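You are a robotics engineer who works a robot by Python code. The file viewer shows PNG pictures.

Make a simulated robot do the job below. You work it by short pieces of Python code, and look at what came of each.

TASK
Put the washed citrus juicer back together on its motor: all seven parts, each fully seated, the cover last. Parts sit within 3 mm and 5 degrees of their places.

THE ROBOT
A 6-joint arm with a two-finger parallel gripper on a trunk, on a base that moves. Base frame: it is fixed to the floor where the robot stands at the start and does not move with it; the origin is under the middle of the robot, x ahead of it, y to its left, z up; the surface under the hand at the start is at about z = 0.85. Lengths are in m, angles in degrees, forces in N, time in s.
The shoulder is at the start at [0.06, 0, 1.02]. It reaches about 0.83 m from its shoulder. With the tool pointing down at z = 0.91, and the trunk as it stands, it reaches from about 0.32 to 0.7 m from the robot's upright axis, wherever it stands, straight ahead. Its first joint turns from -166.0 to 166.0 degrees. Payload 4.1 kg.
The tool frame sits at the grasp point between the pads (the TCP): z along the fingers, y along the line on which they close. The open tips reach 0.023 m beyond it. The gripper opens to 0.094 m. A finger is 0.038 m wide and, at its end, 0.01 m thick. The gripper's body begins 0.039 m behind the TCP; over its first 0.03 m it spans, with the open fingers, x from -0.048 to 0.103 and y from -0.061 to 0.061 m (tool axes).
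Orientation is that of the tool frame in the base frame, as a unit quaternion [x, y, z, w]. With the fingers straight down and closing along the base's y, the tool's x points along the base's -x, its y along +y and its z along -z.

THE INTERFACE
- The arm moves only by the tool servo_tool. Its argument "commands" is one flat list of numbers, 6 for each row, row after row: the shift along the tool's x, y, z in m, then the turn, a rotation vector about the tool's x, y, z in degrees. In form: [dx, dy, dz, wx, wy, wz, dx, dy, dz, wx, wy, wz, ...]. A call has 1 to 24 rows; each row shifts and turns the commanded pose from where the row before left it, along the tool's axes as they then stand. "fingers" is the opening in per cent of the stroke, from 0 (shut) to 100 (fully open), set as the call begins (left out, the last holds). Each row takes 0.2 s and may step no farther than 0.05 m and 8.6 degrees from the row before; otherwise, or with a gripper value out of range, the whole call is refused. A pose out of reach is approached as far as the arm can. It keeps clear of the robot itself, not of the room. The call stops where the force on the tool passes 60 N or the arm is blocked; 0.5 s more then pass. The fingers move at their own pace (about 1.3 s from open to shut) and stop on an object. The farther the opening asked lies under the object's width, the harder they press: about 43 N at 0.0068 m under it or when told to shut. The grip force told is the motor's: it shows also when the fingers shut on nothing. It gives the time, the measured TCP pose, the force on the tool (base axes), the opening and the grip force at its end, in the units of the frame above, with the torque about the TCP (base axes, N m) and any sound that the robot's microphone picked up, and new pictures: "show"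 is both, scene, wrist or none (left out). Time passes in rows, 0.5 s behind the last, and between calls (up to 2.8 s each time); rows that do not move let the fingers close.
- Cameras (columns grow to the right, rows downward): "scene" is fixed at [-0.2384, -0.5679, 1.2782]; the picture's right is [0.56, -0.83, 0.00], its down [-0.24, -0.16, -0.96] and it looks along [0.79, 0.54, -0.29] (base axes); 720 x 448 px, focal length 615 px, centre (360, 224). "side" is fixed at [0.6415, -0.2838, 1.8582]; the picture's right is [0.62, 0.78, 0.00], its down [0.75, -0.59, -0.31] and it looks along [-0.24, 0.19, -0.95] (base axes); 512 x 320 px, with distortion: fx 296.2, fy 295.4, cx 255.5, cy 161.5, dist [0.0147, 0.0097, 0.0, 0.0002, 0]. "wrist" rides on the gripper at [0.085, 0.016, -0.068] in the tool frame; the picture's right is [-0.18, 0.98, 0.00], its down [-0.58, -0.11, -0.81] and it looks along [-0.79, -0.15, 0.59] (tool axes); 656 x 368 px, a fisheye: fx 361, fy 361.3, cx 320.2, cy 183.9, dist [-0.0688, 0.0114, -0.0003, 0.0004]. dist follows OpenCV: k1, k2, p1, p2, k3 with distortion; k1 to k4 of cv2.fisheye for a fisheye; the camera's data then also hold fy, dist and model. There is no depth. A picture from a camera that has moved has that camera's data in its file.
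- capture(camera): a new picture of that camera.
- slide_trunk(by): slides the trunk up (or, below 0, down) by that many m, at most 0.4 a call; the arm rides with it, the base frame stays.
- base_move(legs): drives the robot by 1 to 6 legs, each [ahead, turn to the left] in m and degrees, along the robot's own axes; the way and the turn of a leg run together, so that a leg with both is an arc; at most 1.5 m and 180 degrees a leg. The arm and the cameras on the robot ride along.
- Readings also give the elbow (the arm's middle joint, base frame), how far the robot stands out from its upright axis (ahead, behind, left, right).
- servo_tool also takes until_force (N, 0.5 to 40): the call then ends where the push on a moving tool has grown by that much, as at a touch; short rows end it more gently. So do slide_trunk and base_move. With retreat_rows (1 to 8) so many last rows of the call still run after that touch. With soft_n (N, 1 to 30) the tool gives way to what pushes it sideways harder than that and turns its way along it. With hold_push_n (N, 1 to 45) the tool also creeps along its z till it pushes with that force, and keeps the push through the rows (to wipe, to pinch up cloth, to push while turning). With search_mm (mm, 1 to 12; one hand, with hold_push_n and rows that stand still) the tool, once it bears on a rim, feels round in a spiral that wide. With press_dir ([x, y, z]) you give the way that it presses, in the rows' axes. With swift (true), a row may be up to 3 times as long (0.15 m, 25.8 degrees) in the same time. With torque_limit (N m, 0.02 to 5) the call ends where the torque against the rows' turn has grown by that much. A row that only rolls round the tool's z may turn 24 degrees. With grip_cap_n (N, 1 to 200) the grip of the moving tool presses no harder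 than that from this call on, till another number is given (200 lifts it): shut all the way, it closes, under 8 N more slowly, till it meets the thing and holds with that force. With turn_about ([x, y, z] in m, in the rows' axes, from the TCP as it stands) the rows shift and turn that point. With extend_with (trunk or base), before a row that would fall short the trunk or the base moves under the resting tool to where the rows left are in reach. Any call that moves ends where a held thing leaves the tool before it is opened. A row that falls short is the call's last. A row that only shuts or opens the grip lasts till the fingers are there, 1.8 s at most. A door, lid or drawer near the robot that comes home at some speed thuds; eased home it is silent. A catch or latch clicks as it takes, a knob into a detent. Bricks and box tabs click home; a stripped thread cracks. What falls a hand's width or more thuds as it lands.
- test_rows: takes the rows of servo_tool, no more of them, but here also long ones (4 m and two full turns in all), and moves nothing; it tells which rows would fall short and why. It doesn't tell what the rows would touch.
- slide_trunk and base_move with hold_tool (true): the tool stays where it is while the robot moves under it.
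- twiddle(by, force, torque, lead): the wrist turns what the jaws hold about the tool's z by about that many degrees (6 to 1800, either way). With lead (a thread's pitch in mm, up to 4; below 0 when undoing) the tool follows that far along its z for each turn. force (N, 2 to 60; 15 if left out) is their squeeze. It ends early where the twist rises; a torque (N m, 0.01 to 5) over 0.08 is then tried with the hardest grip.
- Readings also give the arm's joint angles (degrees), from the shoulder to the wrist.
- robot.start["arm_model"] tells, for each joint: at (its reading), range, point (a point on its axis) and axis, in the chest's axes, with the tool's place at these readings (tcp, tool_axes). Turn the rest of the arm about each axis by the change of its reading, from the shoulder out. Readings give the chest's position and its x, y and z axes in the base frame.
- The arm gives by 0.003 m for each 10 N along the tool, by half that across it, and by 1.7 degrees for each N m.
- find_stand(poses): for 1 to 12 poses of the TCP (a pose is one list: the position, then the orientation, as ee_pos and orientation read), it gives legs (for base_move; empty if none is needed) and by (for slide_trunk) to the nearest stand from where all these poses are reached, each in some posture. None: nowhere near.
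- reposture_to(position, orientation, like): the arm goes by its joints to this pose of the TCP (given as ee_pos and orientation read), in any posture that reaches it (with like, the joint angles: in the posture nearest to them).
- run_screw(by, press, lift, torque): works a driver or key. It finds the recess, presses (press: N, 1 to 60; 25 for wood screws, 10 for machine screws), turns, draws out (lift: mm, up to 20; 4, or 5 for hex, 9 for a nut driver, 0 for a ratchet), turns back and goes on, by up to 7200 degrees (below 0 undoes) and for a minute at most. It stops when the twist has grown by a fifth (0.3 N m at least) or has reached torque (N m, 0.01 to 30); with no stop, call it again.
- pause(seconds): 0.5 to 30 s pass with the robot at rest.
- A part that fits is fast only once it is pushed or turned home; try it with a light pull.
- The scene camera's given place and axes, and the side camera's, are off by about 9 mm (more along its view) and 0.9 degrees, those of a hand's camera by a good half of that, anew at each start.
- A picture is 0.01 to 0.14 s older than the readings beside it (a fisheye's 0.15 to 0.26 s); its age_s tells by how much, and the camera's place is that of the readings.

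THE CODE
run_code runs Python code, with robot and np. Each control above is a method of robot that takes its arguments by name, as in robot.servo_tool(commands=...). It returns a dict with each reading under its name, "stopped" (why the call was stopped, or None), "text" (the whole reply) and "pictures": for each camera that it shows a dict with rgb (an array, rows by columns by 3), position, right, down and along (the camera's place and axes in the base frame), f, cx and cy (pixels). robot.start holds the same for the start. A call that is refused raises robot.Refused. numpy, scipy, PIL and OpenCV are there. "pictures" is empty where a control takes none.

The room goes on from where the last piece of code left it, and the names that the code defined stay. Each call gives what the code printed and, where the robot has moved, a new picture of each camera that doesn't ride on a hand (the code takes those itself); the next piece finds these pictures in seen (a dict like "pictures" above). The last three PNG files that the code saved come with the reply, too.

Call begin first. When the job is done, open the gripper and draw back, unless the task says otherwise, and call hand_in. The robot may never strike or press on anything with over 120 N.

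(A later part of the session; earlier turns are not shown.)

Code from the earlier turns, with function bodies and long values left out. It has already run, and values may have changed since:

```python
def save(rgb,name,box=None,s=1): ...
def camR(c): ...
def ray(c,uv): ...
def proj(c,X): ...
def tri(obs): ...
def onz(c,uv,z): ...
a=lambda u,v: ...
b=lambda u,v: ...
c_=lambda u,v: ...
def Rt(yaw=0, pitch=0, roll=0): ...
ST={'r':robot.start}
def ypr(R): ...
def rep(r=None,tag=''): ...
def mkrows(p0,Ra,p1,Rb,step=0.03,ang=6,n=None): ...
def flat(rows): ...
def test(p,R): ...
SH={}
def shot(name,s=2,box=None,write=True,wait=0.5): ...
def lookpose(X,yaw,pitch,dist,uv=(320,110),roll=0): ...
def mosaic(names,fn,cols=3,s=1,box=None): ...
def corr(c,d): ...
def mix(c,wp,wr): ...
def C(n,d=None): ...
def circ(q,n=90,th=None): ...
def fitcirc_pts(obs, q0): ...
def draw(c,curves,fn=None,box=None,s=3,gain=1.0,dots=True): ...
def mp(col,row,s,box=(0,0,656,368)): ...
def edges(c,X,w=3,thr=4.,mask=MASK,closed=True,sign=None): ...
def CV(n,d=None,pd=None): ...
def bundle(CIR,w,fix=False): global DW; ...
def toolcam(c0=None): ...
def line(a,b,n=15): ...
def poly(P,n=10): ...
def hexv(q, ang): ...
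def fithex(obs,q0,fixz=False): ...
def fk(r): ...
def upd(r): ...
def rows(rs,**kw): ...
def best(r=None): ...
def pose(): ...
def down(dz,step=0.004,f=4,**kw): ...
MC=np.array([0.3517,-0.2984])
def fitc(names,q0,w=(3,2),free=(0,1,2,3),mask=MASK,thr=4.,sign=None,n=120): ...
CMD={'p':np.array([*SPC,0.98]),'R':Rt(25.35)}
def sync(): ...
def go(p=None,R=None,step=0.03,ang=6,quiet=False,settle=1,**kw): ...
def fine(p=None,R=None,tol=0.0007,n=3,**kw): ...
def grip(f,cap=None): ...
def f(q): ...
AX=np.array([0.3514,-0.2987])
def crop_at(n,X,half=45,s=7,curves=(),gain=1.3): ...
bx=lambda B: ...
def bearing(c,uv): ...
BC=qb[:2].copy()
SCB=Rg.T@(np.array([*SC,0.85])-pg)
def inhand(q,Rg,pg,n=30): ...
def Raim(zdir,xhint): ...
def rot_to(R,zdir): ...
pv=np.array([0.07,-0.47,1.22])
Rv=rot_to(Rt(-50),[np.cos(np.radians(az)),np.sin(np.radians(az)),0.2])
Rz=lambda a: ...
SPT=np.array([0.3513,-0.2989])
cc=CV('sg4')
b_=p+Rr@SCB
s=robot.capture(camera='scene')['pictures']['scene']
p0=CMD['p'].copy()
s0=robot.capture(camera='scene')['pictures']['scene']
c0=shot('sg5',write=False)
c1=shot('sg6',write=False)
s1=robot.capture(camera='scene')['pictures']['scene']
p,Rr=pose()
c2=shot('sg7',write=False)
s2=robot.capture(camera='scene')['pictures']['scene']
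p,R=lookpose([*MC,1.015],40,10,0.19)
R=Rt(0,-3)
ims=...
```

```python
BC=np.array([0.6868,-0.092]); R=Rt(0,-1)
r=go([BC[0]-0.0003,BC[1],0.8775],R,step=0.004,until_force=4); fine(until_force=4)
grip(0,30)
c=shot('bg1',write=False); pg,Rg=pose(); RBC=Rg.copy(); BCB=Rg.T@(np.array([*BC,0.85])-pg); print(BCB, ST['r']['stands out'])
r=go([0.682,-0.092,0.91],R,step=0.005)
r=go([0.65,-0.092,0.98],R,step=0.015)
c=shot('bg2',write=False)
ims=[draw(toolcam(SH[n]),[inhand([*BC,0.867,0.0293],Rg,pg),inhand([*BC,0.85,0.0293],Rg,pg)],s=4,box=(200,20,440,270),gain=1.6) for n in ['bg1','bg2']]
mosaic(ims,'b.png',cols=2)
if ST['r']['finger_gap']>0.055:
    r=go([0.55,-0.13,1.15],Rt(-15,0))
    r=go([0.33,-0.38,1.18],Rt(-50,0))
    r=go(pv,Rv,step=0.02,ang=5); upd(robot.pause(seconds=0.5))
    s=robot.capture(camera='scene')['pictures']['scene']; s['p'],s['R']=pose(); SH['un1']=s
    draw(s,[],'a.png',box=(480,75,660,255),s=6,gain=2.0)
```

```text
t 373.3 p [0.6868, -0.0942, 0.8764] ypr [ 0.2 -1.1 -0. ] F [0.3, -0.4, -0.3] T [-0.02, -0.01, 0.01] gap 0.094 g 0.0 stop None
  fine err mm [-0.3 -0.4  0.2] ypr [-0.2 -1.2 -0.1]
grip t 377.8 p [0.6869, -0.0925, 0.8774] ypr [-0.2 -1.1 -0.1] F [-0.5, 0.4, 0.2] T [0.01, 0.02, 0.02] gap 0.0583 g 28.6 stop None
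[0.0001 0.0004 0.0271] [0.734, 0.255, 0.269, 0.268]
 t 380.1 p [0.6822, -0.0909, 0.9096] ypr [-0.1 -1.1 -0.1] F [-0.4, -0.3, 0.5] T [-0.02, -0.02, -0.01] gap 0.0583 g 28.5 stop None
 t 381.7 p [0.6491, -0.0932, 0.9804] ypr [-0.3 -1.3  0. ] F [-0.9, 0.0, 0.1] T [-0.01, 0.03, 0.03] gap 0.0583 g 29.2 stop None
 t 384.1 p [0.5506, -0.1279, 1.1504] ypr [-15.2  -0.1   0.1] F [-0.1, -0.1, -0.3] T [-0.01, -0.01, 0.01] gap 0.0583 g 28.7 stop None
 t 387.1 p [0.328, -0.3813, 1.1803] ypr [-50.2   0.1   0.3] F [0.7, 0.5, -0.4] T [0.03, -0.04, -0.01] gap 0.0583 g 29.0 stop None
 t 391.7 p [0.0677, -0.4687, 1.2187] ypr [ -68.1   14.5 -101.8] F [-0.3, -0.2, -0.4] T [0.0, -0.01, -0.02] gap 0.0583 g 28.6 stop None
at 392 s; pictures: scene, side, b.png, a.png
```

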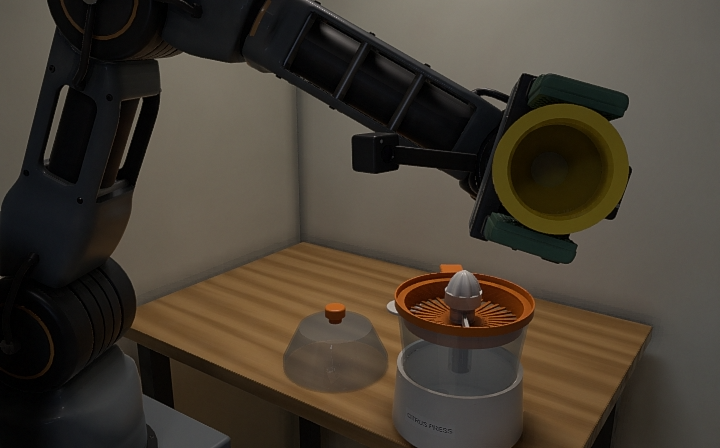

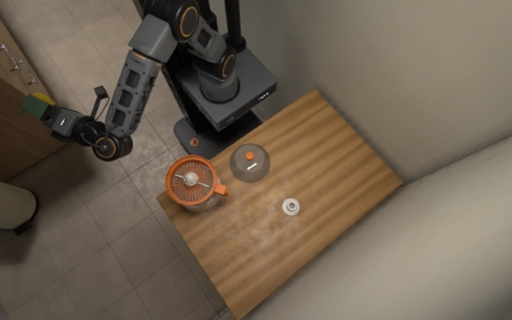

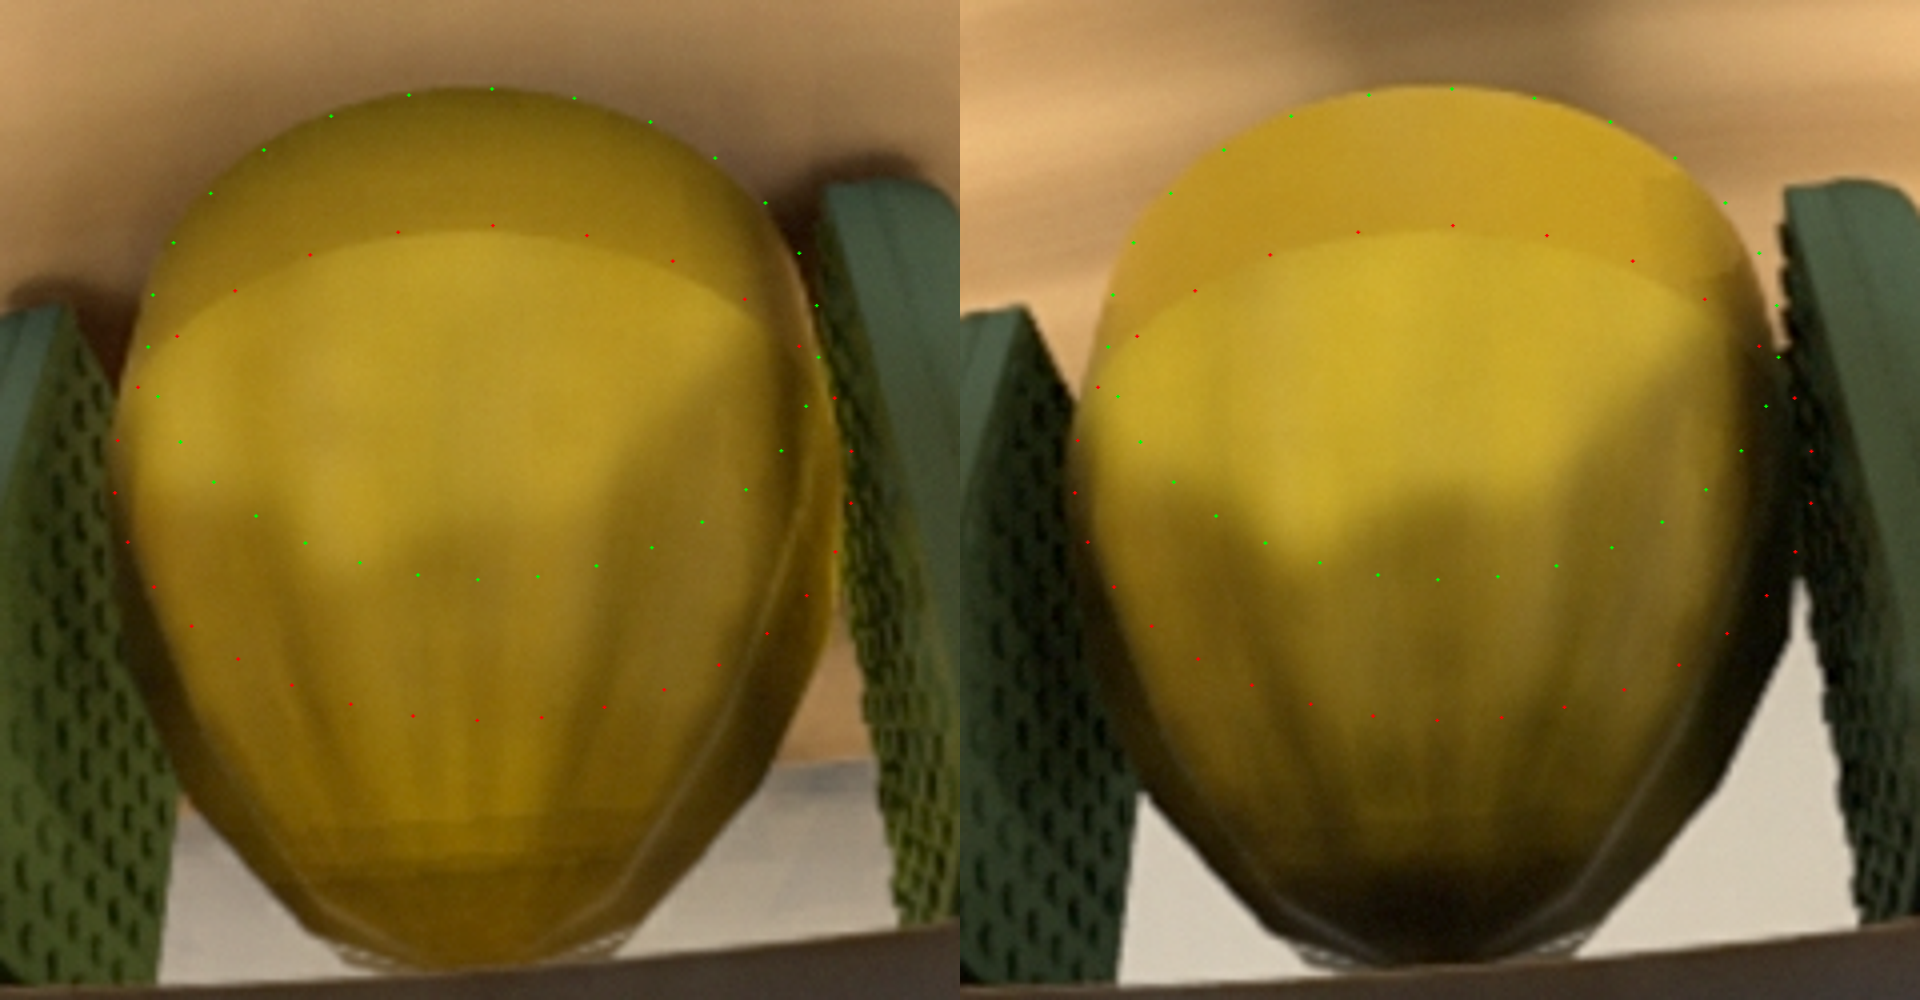

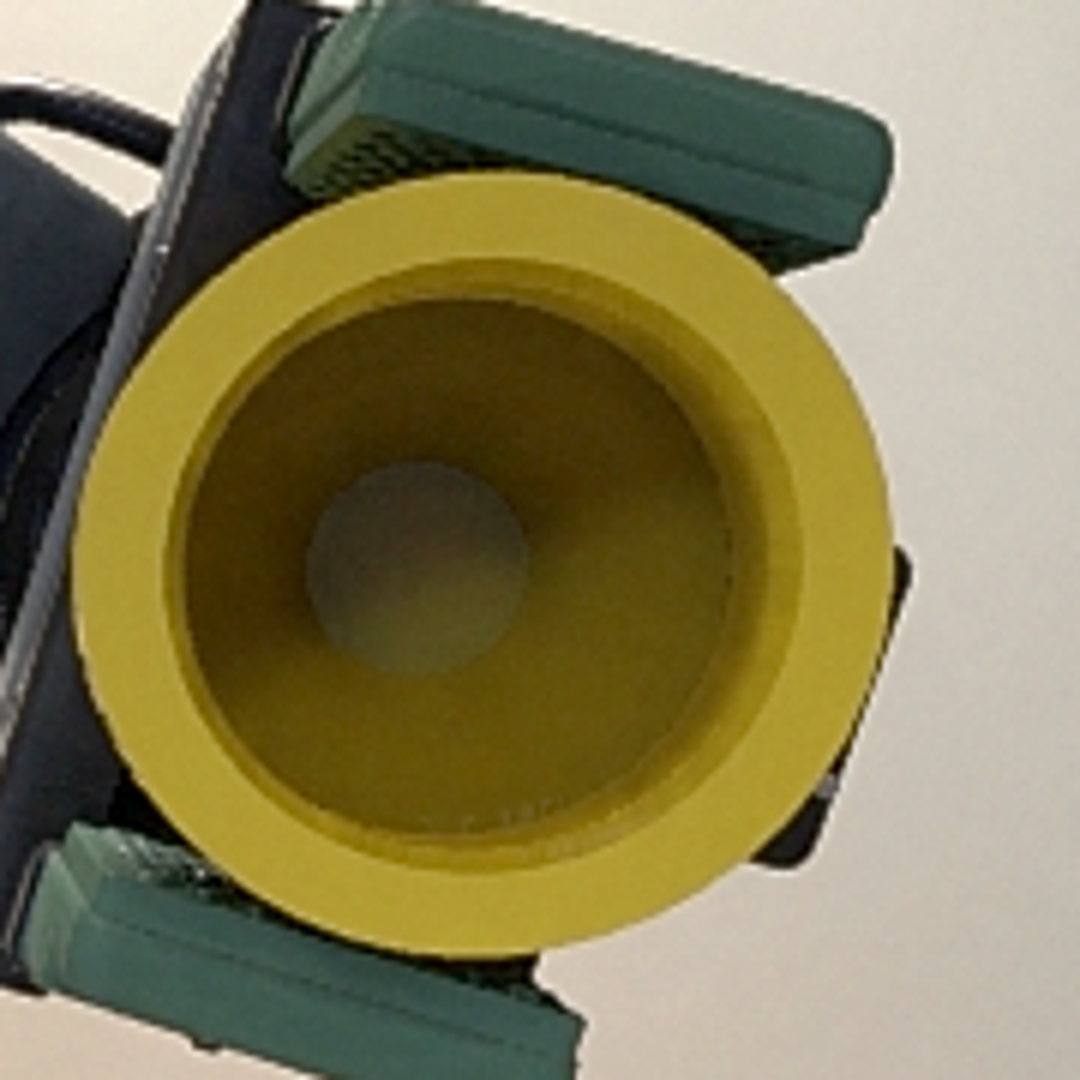

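```python
r=go([0.33,-0.38,1.18],Rt(-50,0),step=0.02,ang=5)
R=Rz(-25)@RBC; BCB=np.array([0.0001,0.0,0.0271]); CT2=np.array([0.3515,-0.2988])
r=go(np.array([*CT2,1.09])-R@BCB,R,step=0.015)
r=go(np.array([*CT2,1.055])-R@BCB,R,step=0.006); fine()
c=shot('bg3',write=False); cc=CV('bg3'); p,Rr=pose(); b_=p+Rr@BCB; print(b_)
draw(cc,[circ([*CT2,1.0165,0.02],30),circ([*b_,0.0293],30)],'a.png',s=4,box=(200,0,440,250),gain=1.5)
r=go(np.array([*CT2,1.024])-R@BCB,R,step=0.003,until_force=3)
if not r['stopped']:
    fine(until_force=3,tol=0.0008)
    r=go(np.array([*CT2,0.997])-R@BCB,R,step=0.0012,until_force=4)
c=shot('bg4',write=False); rep(); cc=CV('bg4'); p,Rr=pose(); b_=p+Rr@BCB; print(b_)
draw(cc,[],'c.png',s=4,box=(200,0,440,250),gain=1.5)
s=robot.capture(camera='scene')['pictures']['scene']; save(s['rgb'],'b.png',(400,220,530,340),7)
```

```text
t 397.1 p [0.3296, -0.3792, 1.1788] ypr [-50.2  -0.2   0.5] F [0.0, 0.3, -0.6] T [0.0, 0.01, -0.04] gap 0.0583 g 28.3 stop None
 t 399.1 p [0.35, -0.2979, 1.1194] ypr [-25.5  -1.3  -0.2] F [0.2, 0.9, -0.8] T [-0.03, 0.02, -0.01] gap 0.0583 g 28.5 stop None
 t 400.8 p [0.3529, -0.2973, 1.0821] ypr [-25.5  -1.3  -0.2] F [-0.1, -0.1, -0.5] T [0.01, 0.0, 0.0] gap 0.0583 g 28.7 stop None
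  fine err mm [-0.1 -0.   0.5] ypr [-25.1  -1.1  -0. ]
[ 0.3515 -0.2987  1.0558]
 t 404.8 p [0.3487, -0.2984, 1.0514] ypr [-25.1  -1.3  -0.1] F [-0.8, -0.2, -0.7] T [0.01, 0.0, 0.01] gap 0.0583 g 28.4 stop None
  fine err mm [-0.3  0.2  0.2] ypr [-25.6  -0.8   0.2]
 t 412.5 p [0.351, -0.3, 1.0277] ypr [-25.7  -0.8   0.2] F [-0.2, 0.1, 0.8] T [-0.02, 0.01, -0.01] gap 0.0583 g 28.9 stop stopped in row 23: the force on the tool changed by as much as was asked; the commanded pose now lies on the row's line, as far along as the tool got
 t 413.0 p [0.351, -0.3, 1.0277] ypr [-25.7  -0.8   0.2] F [0.3, -0.3, 1.4] T [0.0, 0.05, 0.02] gap 0.0583 g 28.7 stop None
[ 0.3512 -0.2996  1.0005]
at 413 s; pictures: scene, side, a.png, c.png, b.png
```

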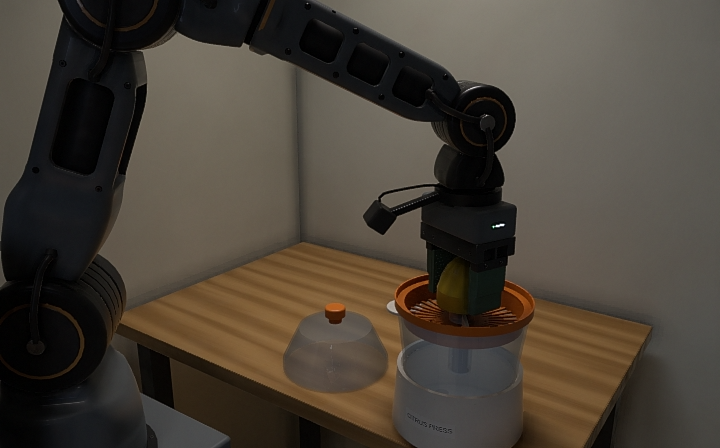

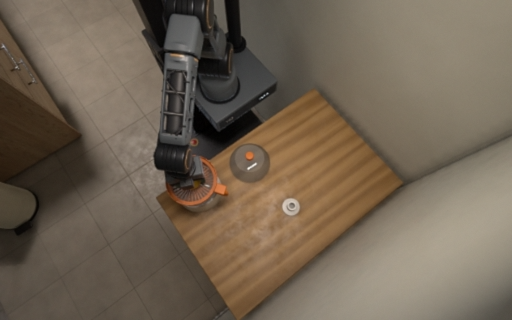

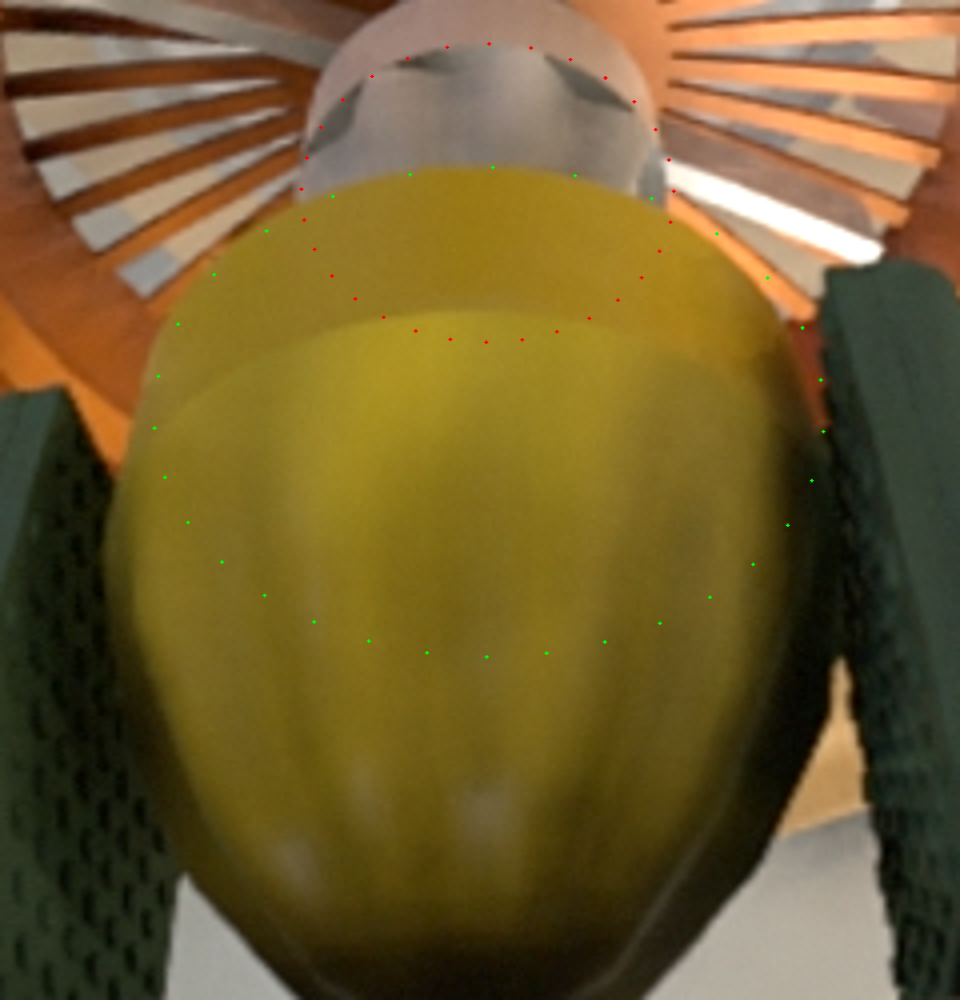

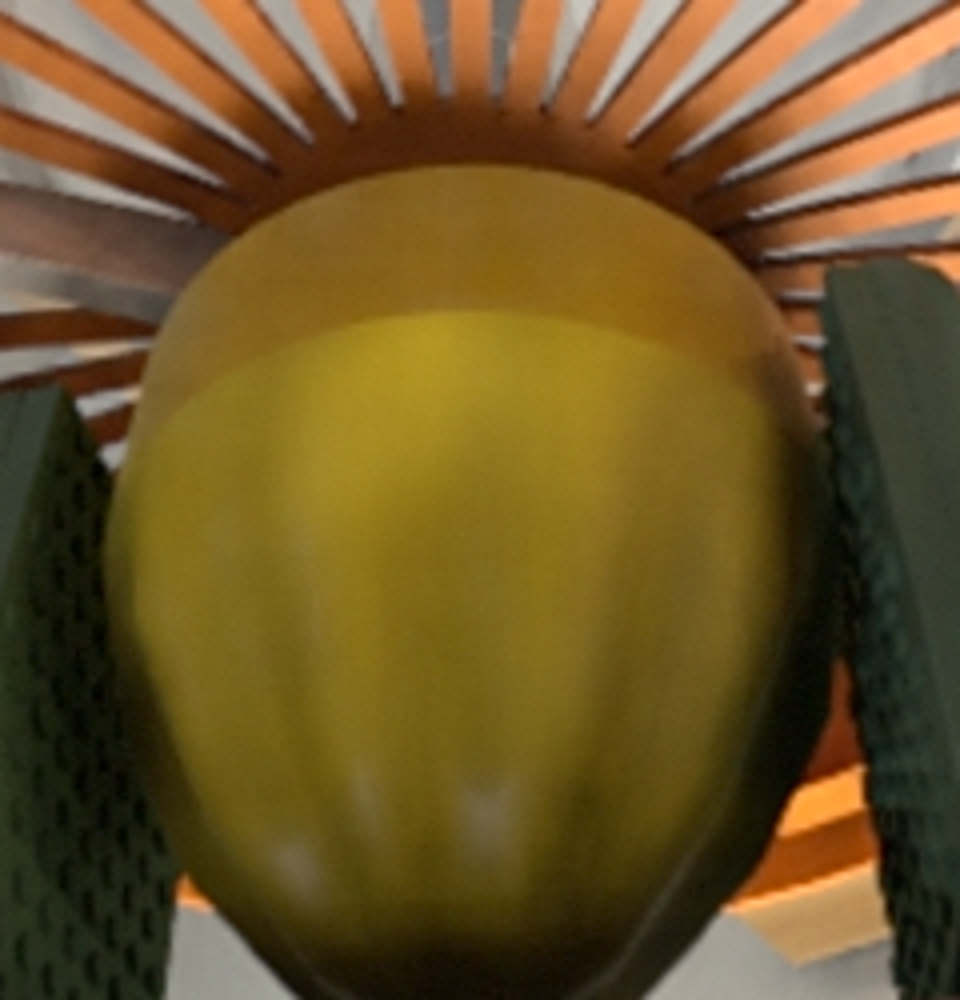

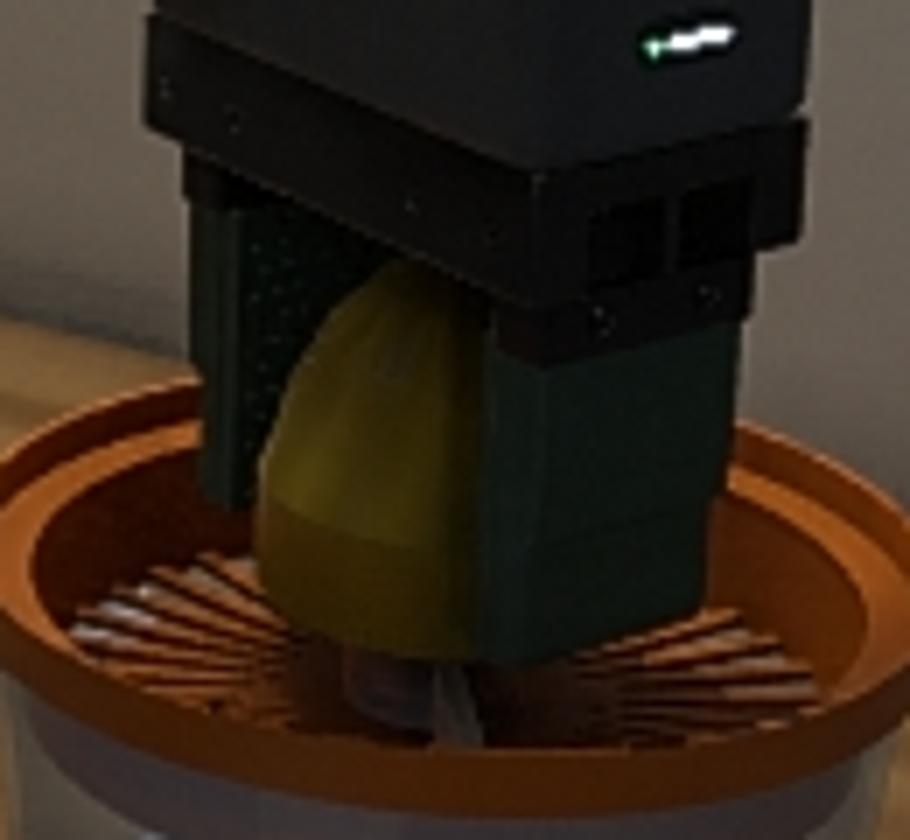

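```python
p0=CMD['p'].copy()
r=go(p0+[0,0,-0.006],R,step=0.0005,until_force=10); p,Rr=pose(); print(p+Rr@BCB)
c=shot('bg5',write=False); rep()
mosaic([draw(SH[n],[],s=3.5,box=(200,0,440,250),gain=1.5) for n in ['bg4','bg5']],'a.png',cols=2)
```

```text
t 415.9 p [0.3509, -0.2996, 1.0276] ypr [-25.1  -1.1  -0.2] F [0.4, 0.4, 1.0] T [-0.05, 0.02, 0.01] gap 0.0583 g 29.1 stop stopped in row 12: the force on the tool changed by as much as was asked; the commanded pose now lies on the row's line, as far along as the tool got
[ 0.3513 -0.2991  1.0004]
 t 416.4 p [0.3509, -0.2995, 1.0276] ypr [-25.1  -1.1  -0.2] F [0.7, -0.6, 0.3] T [0.01, 0.01, 0.0] gap 0.0583 g 29.0 stop None
at 416 s; pictures: scene, side, a.png
```

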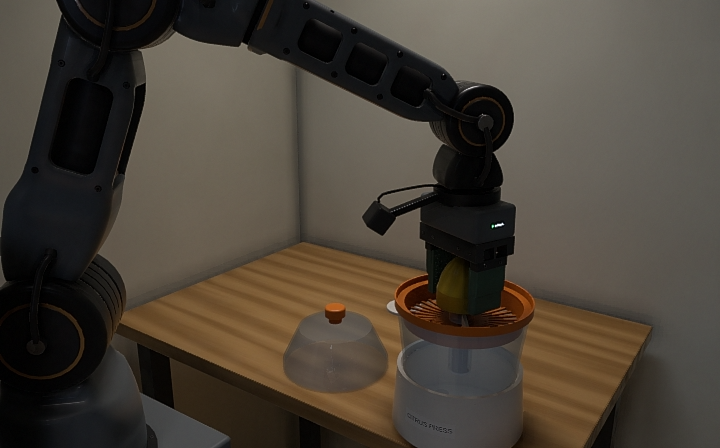

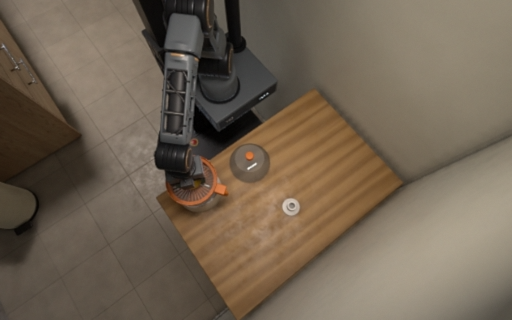

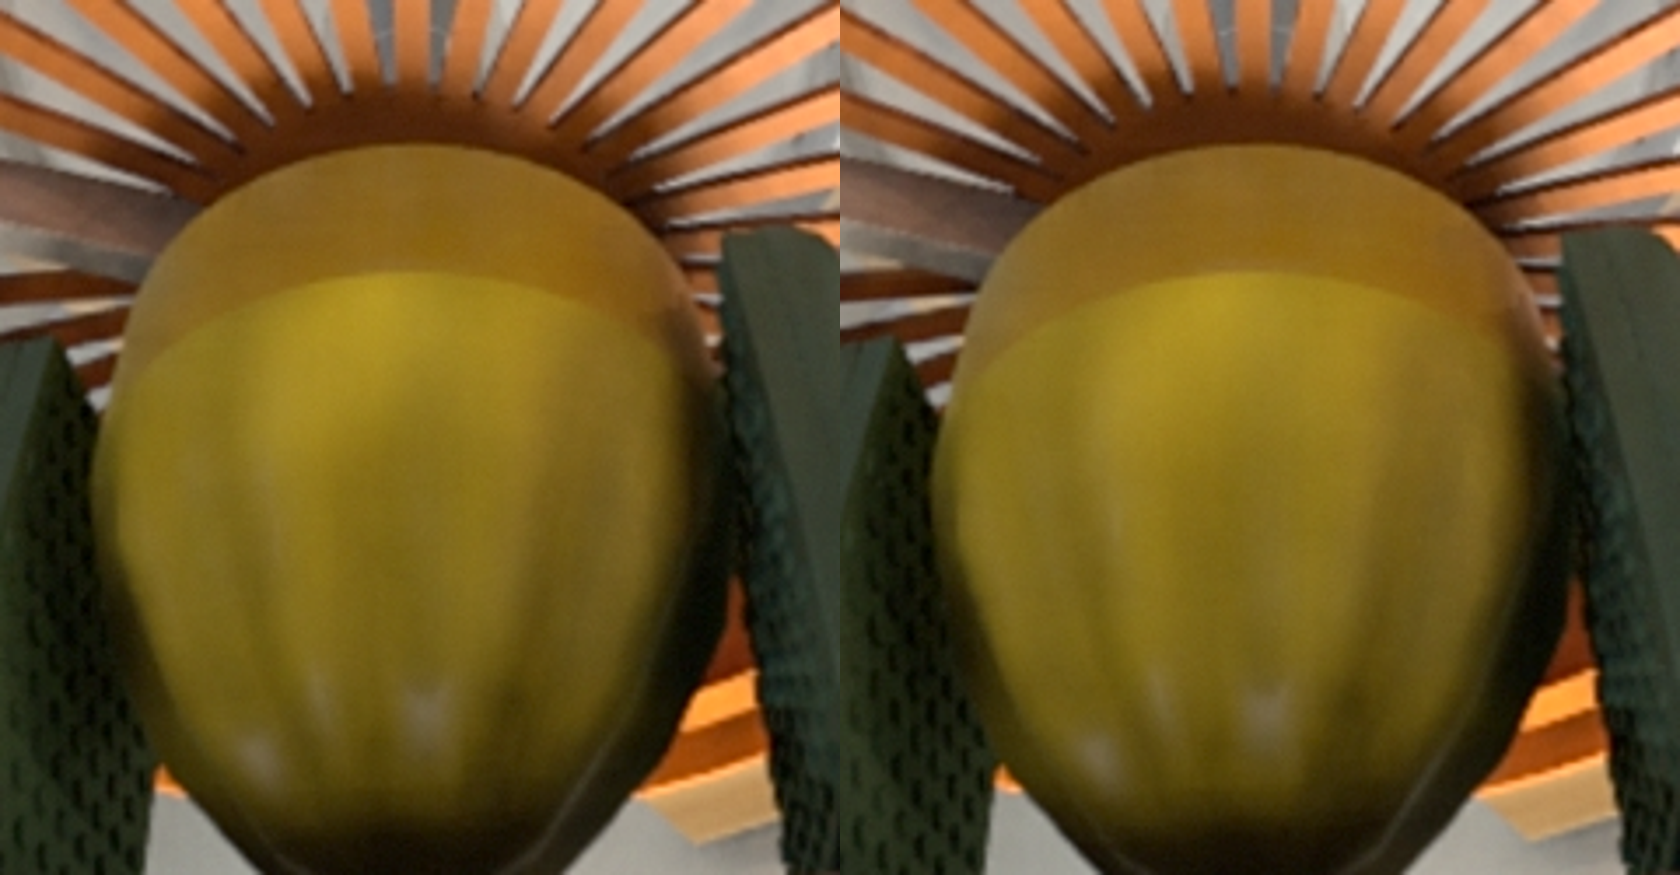

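```python
grip(80)
r=go(CMD['p']+[0,0,0.075],step=0.008)
grip(100)
p,R=lookpose([*MC,1.02],-30,15,0.21); print(p); r=go(p,R); shot('x0',write=False)
p,R=lookpose([*MC,1.02],40,10,0.21); print(p); r=go(p,R,ang=8); shot('x1',write=False)
s=robot.capture(camera='scene')['pictures']['scene']; SH['sc_pre']=s; save(s['rgb'],'c.png',(385,235,545,375),6)
print('ledge',fitc(['x0','x1'],[*AX,1.001,0.0653],free=(0,1,2)))
print('ledge',fitc(['x0','x1','v0','v1','u0','u1','u2'],[*AX,1.001,0.0653]))
ims=[draw(CV(n),[circ([*CT2,1.0178,0.0293],30),circ([*AX,1.001,0.0653],60)],s=3,box=(160,0,480,250),gain=1.3) for n in ['x0','x1']]
mosaic(ims,'a.png',cols=2)
r=go([0.36,-0.14,1.12],Rt(20,0))
KN=np.array([0.379,-0.103,0.91])
for n,(yaw,pitch,d) in {'y0':(0,15,0.22),'y1':(-70,10,0.21),'y2':(-20,0,0.2)}.items():
    p,R=lookpose(KN,yaw,pitch,d); print(p); r=go(p,R,ang=8); shot(n,write=False)
mosaic(['y0','y1','y2'],'b.png',cols=2,s=3,box=(160,0,480,250))
```

```text
grip t 417.6 p [0.3509, -0.2995, 1.0276] ypr [-25.1  -1.1  -0.2] F [-0.8, -0.3, -0.9] T [0.0, 0.01, 0.0] gap 0.0753 g 0.1 stop None
 t 420.0 p [0.3508, -0.2989, 1.1033] ypr [-25.1  -1.2  -0.2] F [-0.2, 0.3, 0.4] T [0.0, -0.03, 0.01] gap 0.0753 g 0.1 stop None
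grip t 421.2 p [0.3508, -0.2988, 1.1033] ypr [-25.1  -1.2  -0.2] F [-0.2, 0.0, 1.0] T [0.05, -0.03, 0.0] gap 0.0937 g 0.0 stop None
[ 0.3327 -0.2755  1.1189]
 t 422.3 p [0.3311, -0.2749, 1.1186] ypr [-30.2  14.9  -0.3] F [0.5, -0.7, -0.7] T [-0.03, 0.01, -0.02] gap 0.0937 g 0.0 stop None
[ 0.3172 -0.3139  1.1161]
 t 424.9 p [0.3157, -0.3129, 1.1159] ypr [39.9 10.1  0.1] F [-0.4, 0.0, -0.2] T [0.0, -0.01, -0.02] gap 0.0937 g 0.1 stop None
ledge (array([ 0.3521, -0.2995,  1.0009,  0.0653]), 0.18, 210)
ledge (array([ 0.352 , -0.2995,  1.001 ,  0.0653]), 0.26, 612)
 t 427.3 p [0.3598, -0.1384, 1.1202] ypr [19.9  0.  -0.1] F [-0.5, -0.1, -0.3] T [-0.03, 0.04, 0.01] gap 0.0937 g 0.0 stop None
[ 0.3467 -0.0915  1.0178]
 t 428.6 p [0.3469, -0.0931, 1.018] ypr [-0.  15.2 -0.1] F [-0.8, 0.2, -0.9] T [0.02, 0.01, 0.0] gap 0.0937 g 0.1 stop None
[ 0.3762 -0.0653  1.0061]
 t 431.3 p [0.377, -0.0645, 1.0058] ypr [-70.1   9.9  -0.1] F [0.1, 0.5, -1.4] T [0.01, -0.03, -0.03] gap 0.0937 g 0.0 stop None
[ 0.3389 -0.0788  0.9909]
 t 433.8 p [0.3389, -0.0779, 0.9909] ypr [-20.1   0.2  -0.2] F [-0.4, 0.3, -0.5] T [0.01, -0.02, 0.03] gap 0.0937 g 0.1 stop None
at 434 s; pictures: scene, side, c.png, a.png, b.png
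```

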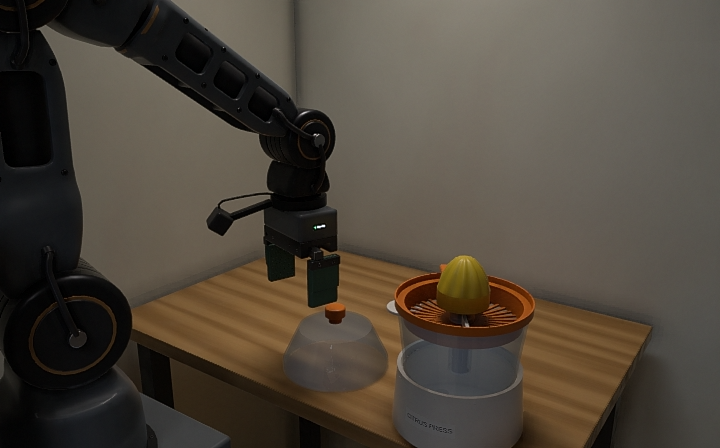

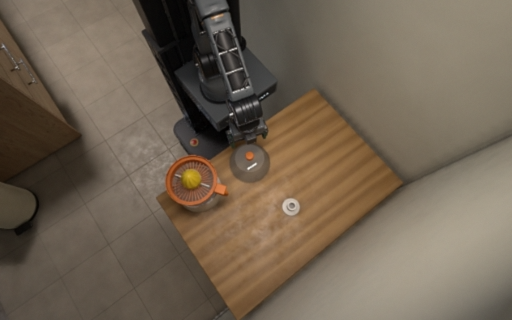

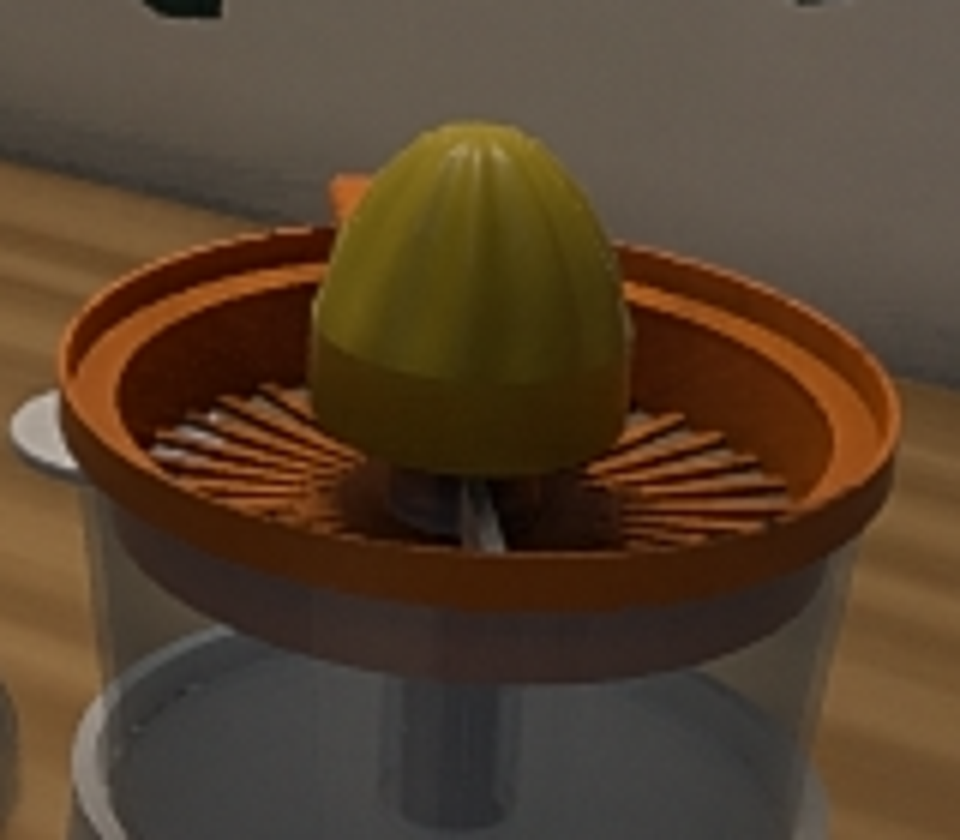

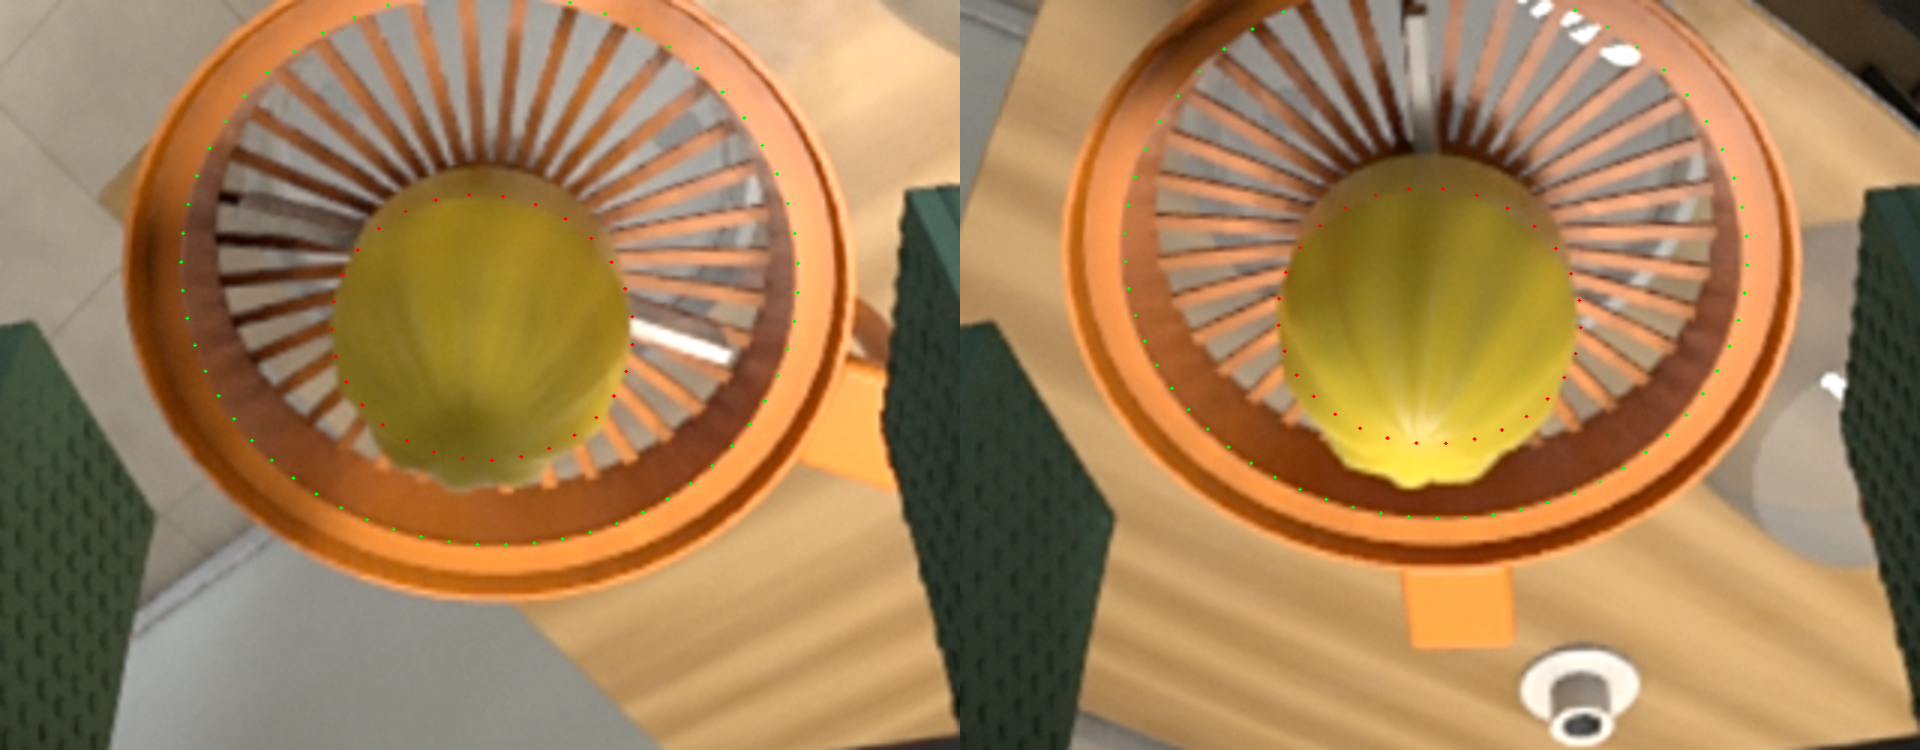

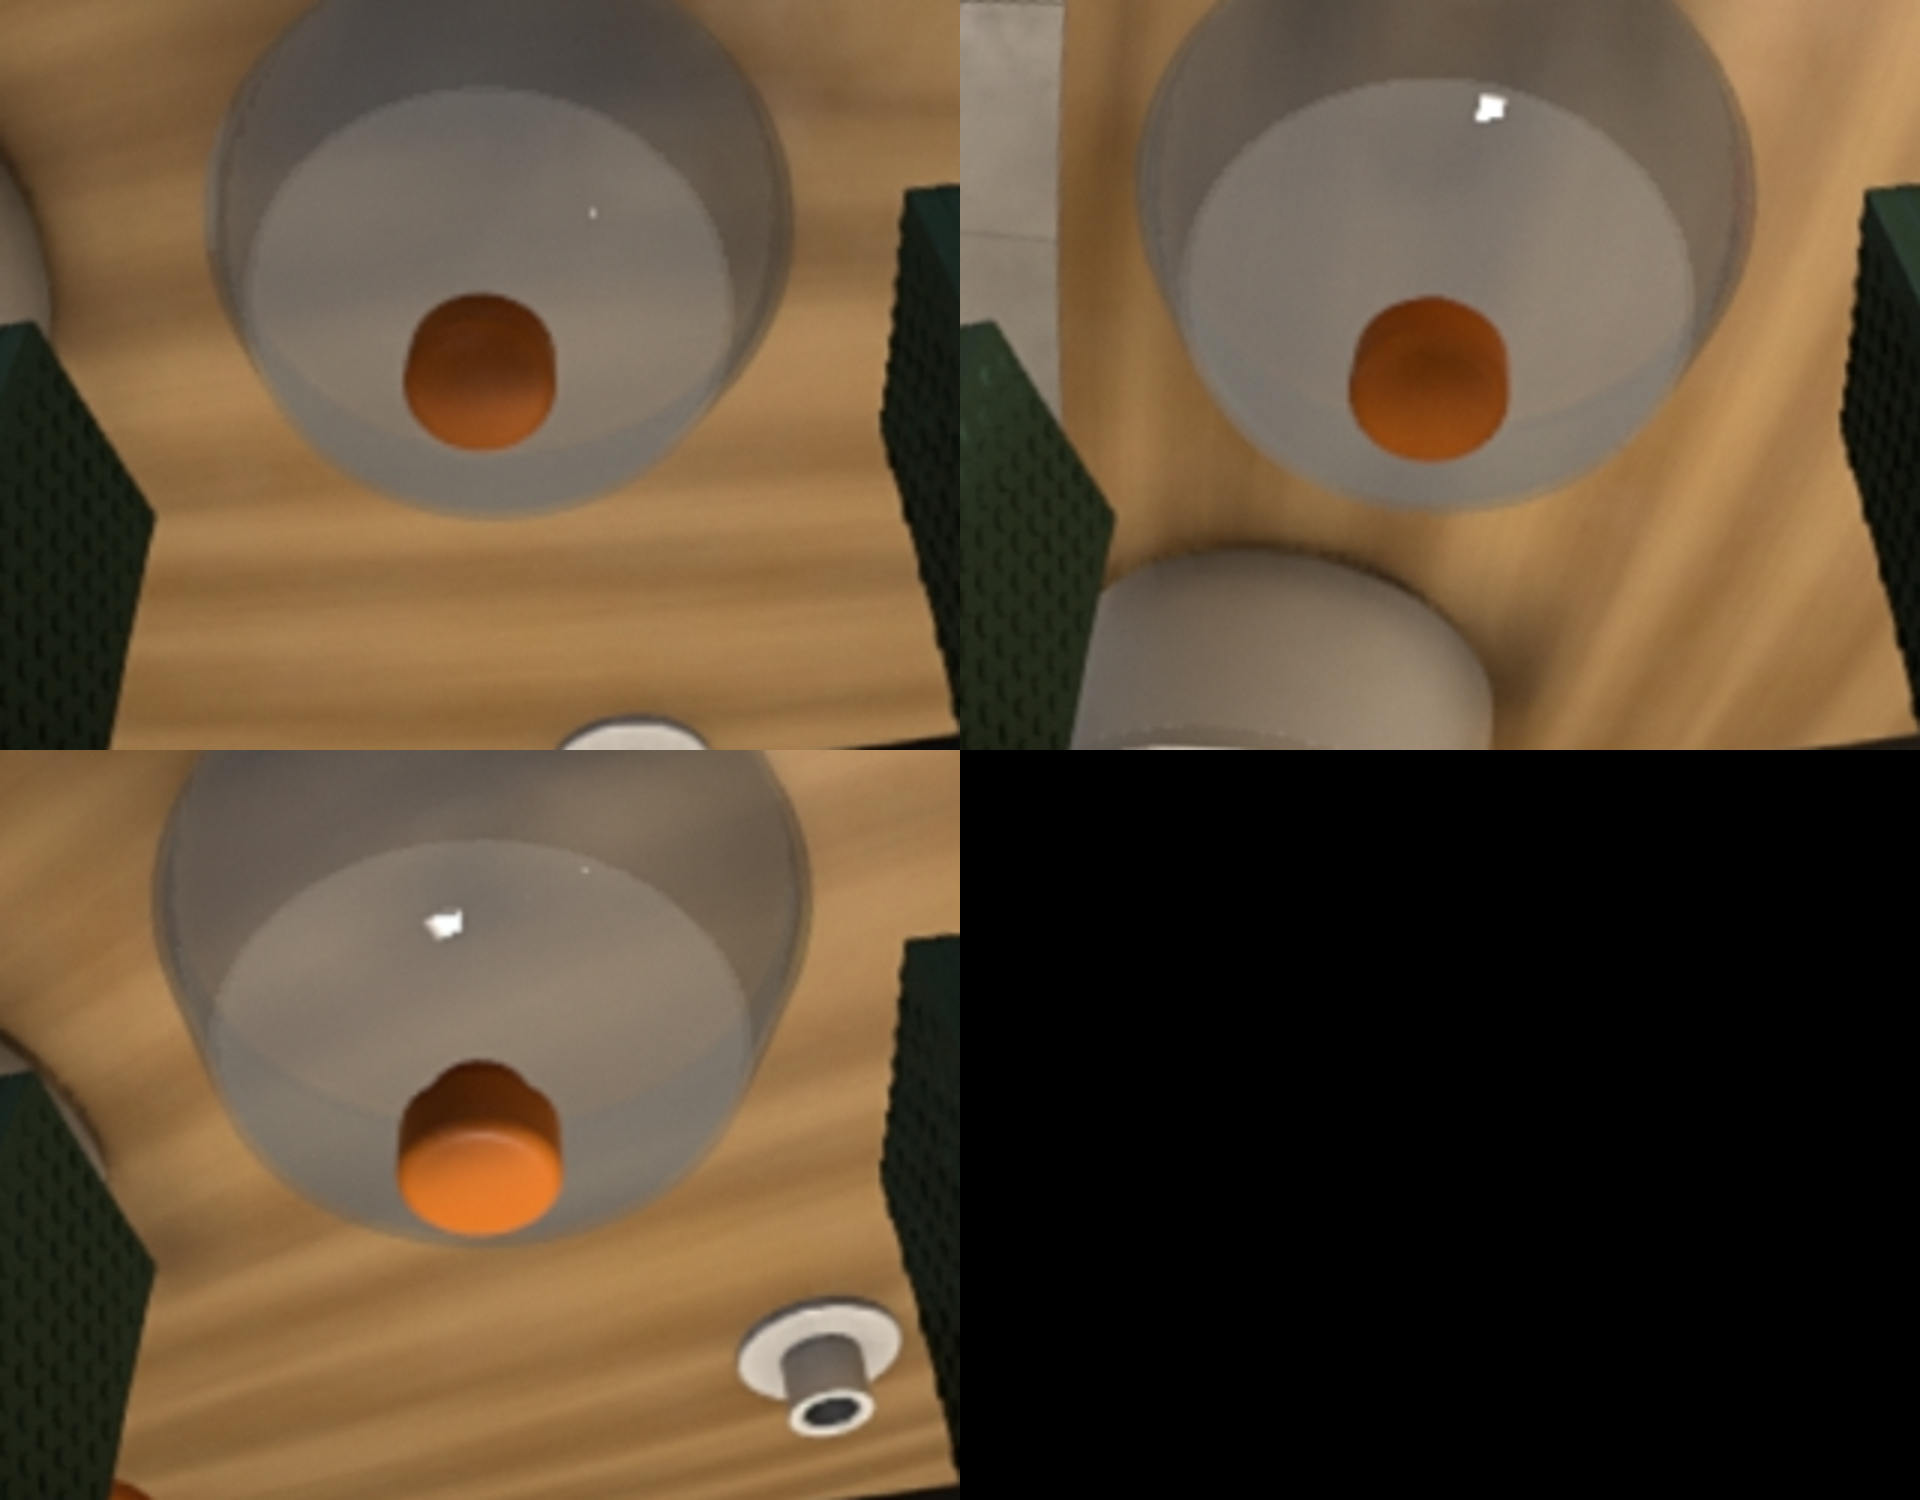

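```python
bx=(160,0,480,250)
obs=[(CV('y0'),mp(0,0,3,bx)([(245,310),(300,165),(490,86),(660,145),(735,310),(490,518),(350,475),(630,480)])),
(CV('y1'),mp(1,0,3,bx)([(1180,295),(1250,150),(1440,77),(1620,145),(1695,300),(1440,511),(1300,472),(1580,478)])),
(CV('y2'),mp(0,1,3,bx)([(212,1040),(290,905),(480,838),(670,900),(753,1050),(485,1247),(330,1208),(640,1210)]))]
qt,e=fitcirc_pts(obs,[0.379,-0.103,0.915,0.045]); print('top',qt,e)
qt2=fitc(['y0','y1','y2'],qt,w=(2,1.5)); print(qt2)
obs=[(CV('y0'),mp(0,0,3,bx)([(404,385),(480,451),(556,385)])),(CV('y1'),mp(1,0,3,bx)([(1349,392),(1429,462),(1509,395)])),(CV('y2'),mp(0,1,3,bx)([(398,1178),(480,1236),(564,1180),(480,1128)]))]
qk,e=fitcirc_pts(obs,[0.379,-0.103,0.935,0.012]); print('knob',qk,e)
obs=[(CV('y0'),mp(0,0,3,bx)([(205,215),(794,225),(250,62),(730,62)])),(CV('y1'),mp(1,0,3,bx)([(1137,185),(1757,200),(1200,22),(1690,32)])),(CV('y2'),mp(0,1,3,bx)([(151,890),(812,900),(190,760),(770,765)]))]
ql,e=fitcirc_pts(obs,[0.379,-0.103,0.86,0.072]); print('skirt',ql,e)
```

```text
top [ 0.3786 -0.1022  0.9081  0.0498] 0.6291223558373382
(array([ 0.3783, -0.102 ,  0.9094,  0.0497]), 0.29, 283)
knob [ 0.3785 -0.1024  0.9359  0.0135] 0.5555300193490433
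skirt [ 0.3783 -0.1033  0.8615  0.0726] 0.6776397418957543
at 434 s; pictures: none, as the robot has not moved
```

```python
KC=np.array([0.3784,-0.1022]); R=Rt(-20)
r=go([*KC,0.98],R,step=0.01,fingers=50); fine()
r=go([*KC,0.9395],R,step=0.004,until_force=4); fine(until_force=4)
grip(0,35)
c=shot('kg1',write=False); pg,Rg=pose(); RKC=Rg.copy(); KB=Rg.T@(np.array([*KC,0.85])-pg); print(KB)
r=go([*KC,0.98],R,step=0.005)
c=shot('kg2',write=False)
ims=[draw(toolcam(SH[n]),[inhand([*KC,0.9094,0.0497],Rg,pg,60),inhand([*KC,0.85,0.072],Rg,pg,60)],s=2.5,box=(130,0,510,270),gain=1.3) for n in ['kg1','kg2']]
mosaic(ims,'b.png',cols=2)
```

```text
t 436.0 p [0.3783, -0.1011, 0.9803] ypr [-20.   -0.   -0.2] F [0.2, -0.2, 0.3] T [0.0, -0.01, 0.02] gap 0.0661 g 0.0 stop None
  fine err mm [-0.3  0.5  0.1] ypr [-20.2  -0.2   0.2]
 t 440.6 p [0.3792, -0.1013, 0.9395] ypr [-20.   -0.2   0.2] F [-0.4, 0.8, -0.8] T [0.04, 0.02, 0.01] gap 0.0472 g 0.1 stop None
  fine err mm [-1.   0.2 -1.1] ypr [-20.1  -0.   -0.3]
grip t 444.9 p [0.3777, -0.1012, 0.9383] ypr [-20.   -0.   -0.1] F [-0.6, 0.9, 1.8] T [0.19, -0.01, 0.09] gap 0.0265 g 34.2 stop None
[-0.001  -0.0003  0.0882]
 t 447.7 p [0.3773, -0.1038, 0.9799] ypr [-20.    0.1  -0.1] F [0.7, 0.3, -0.4] T [-0.02, -0.03, 0.01] gap 0.0265 g 33.8 stop None
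at 448 s; pictures: scene, side, b.png
```

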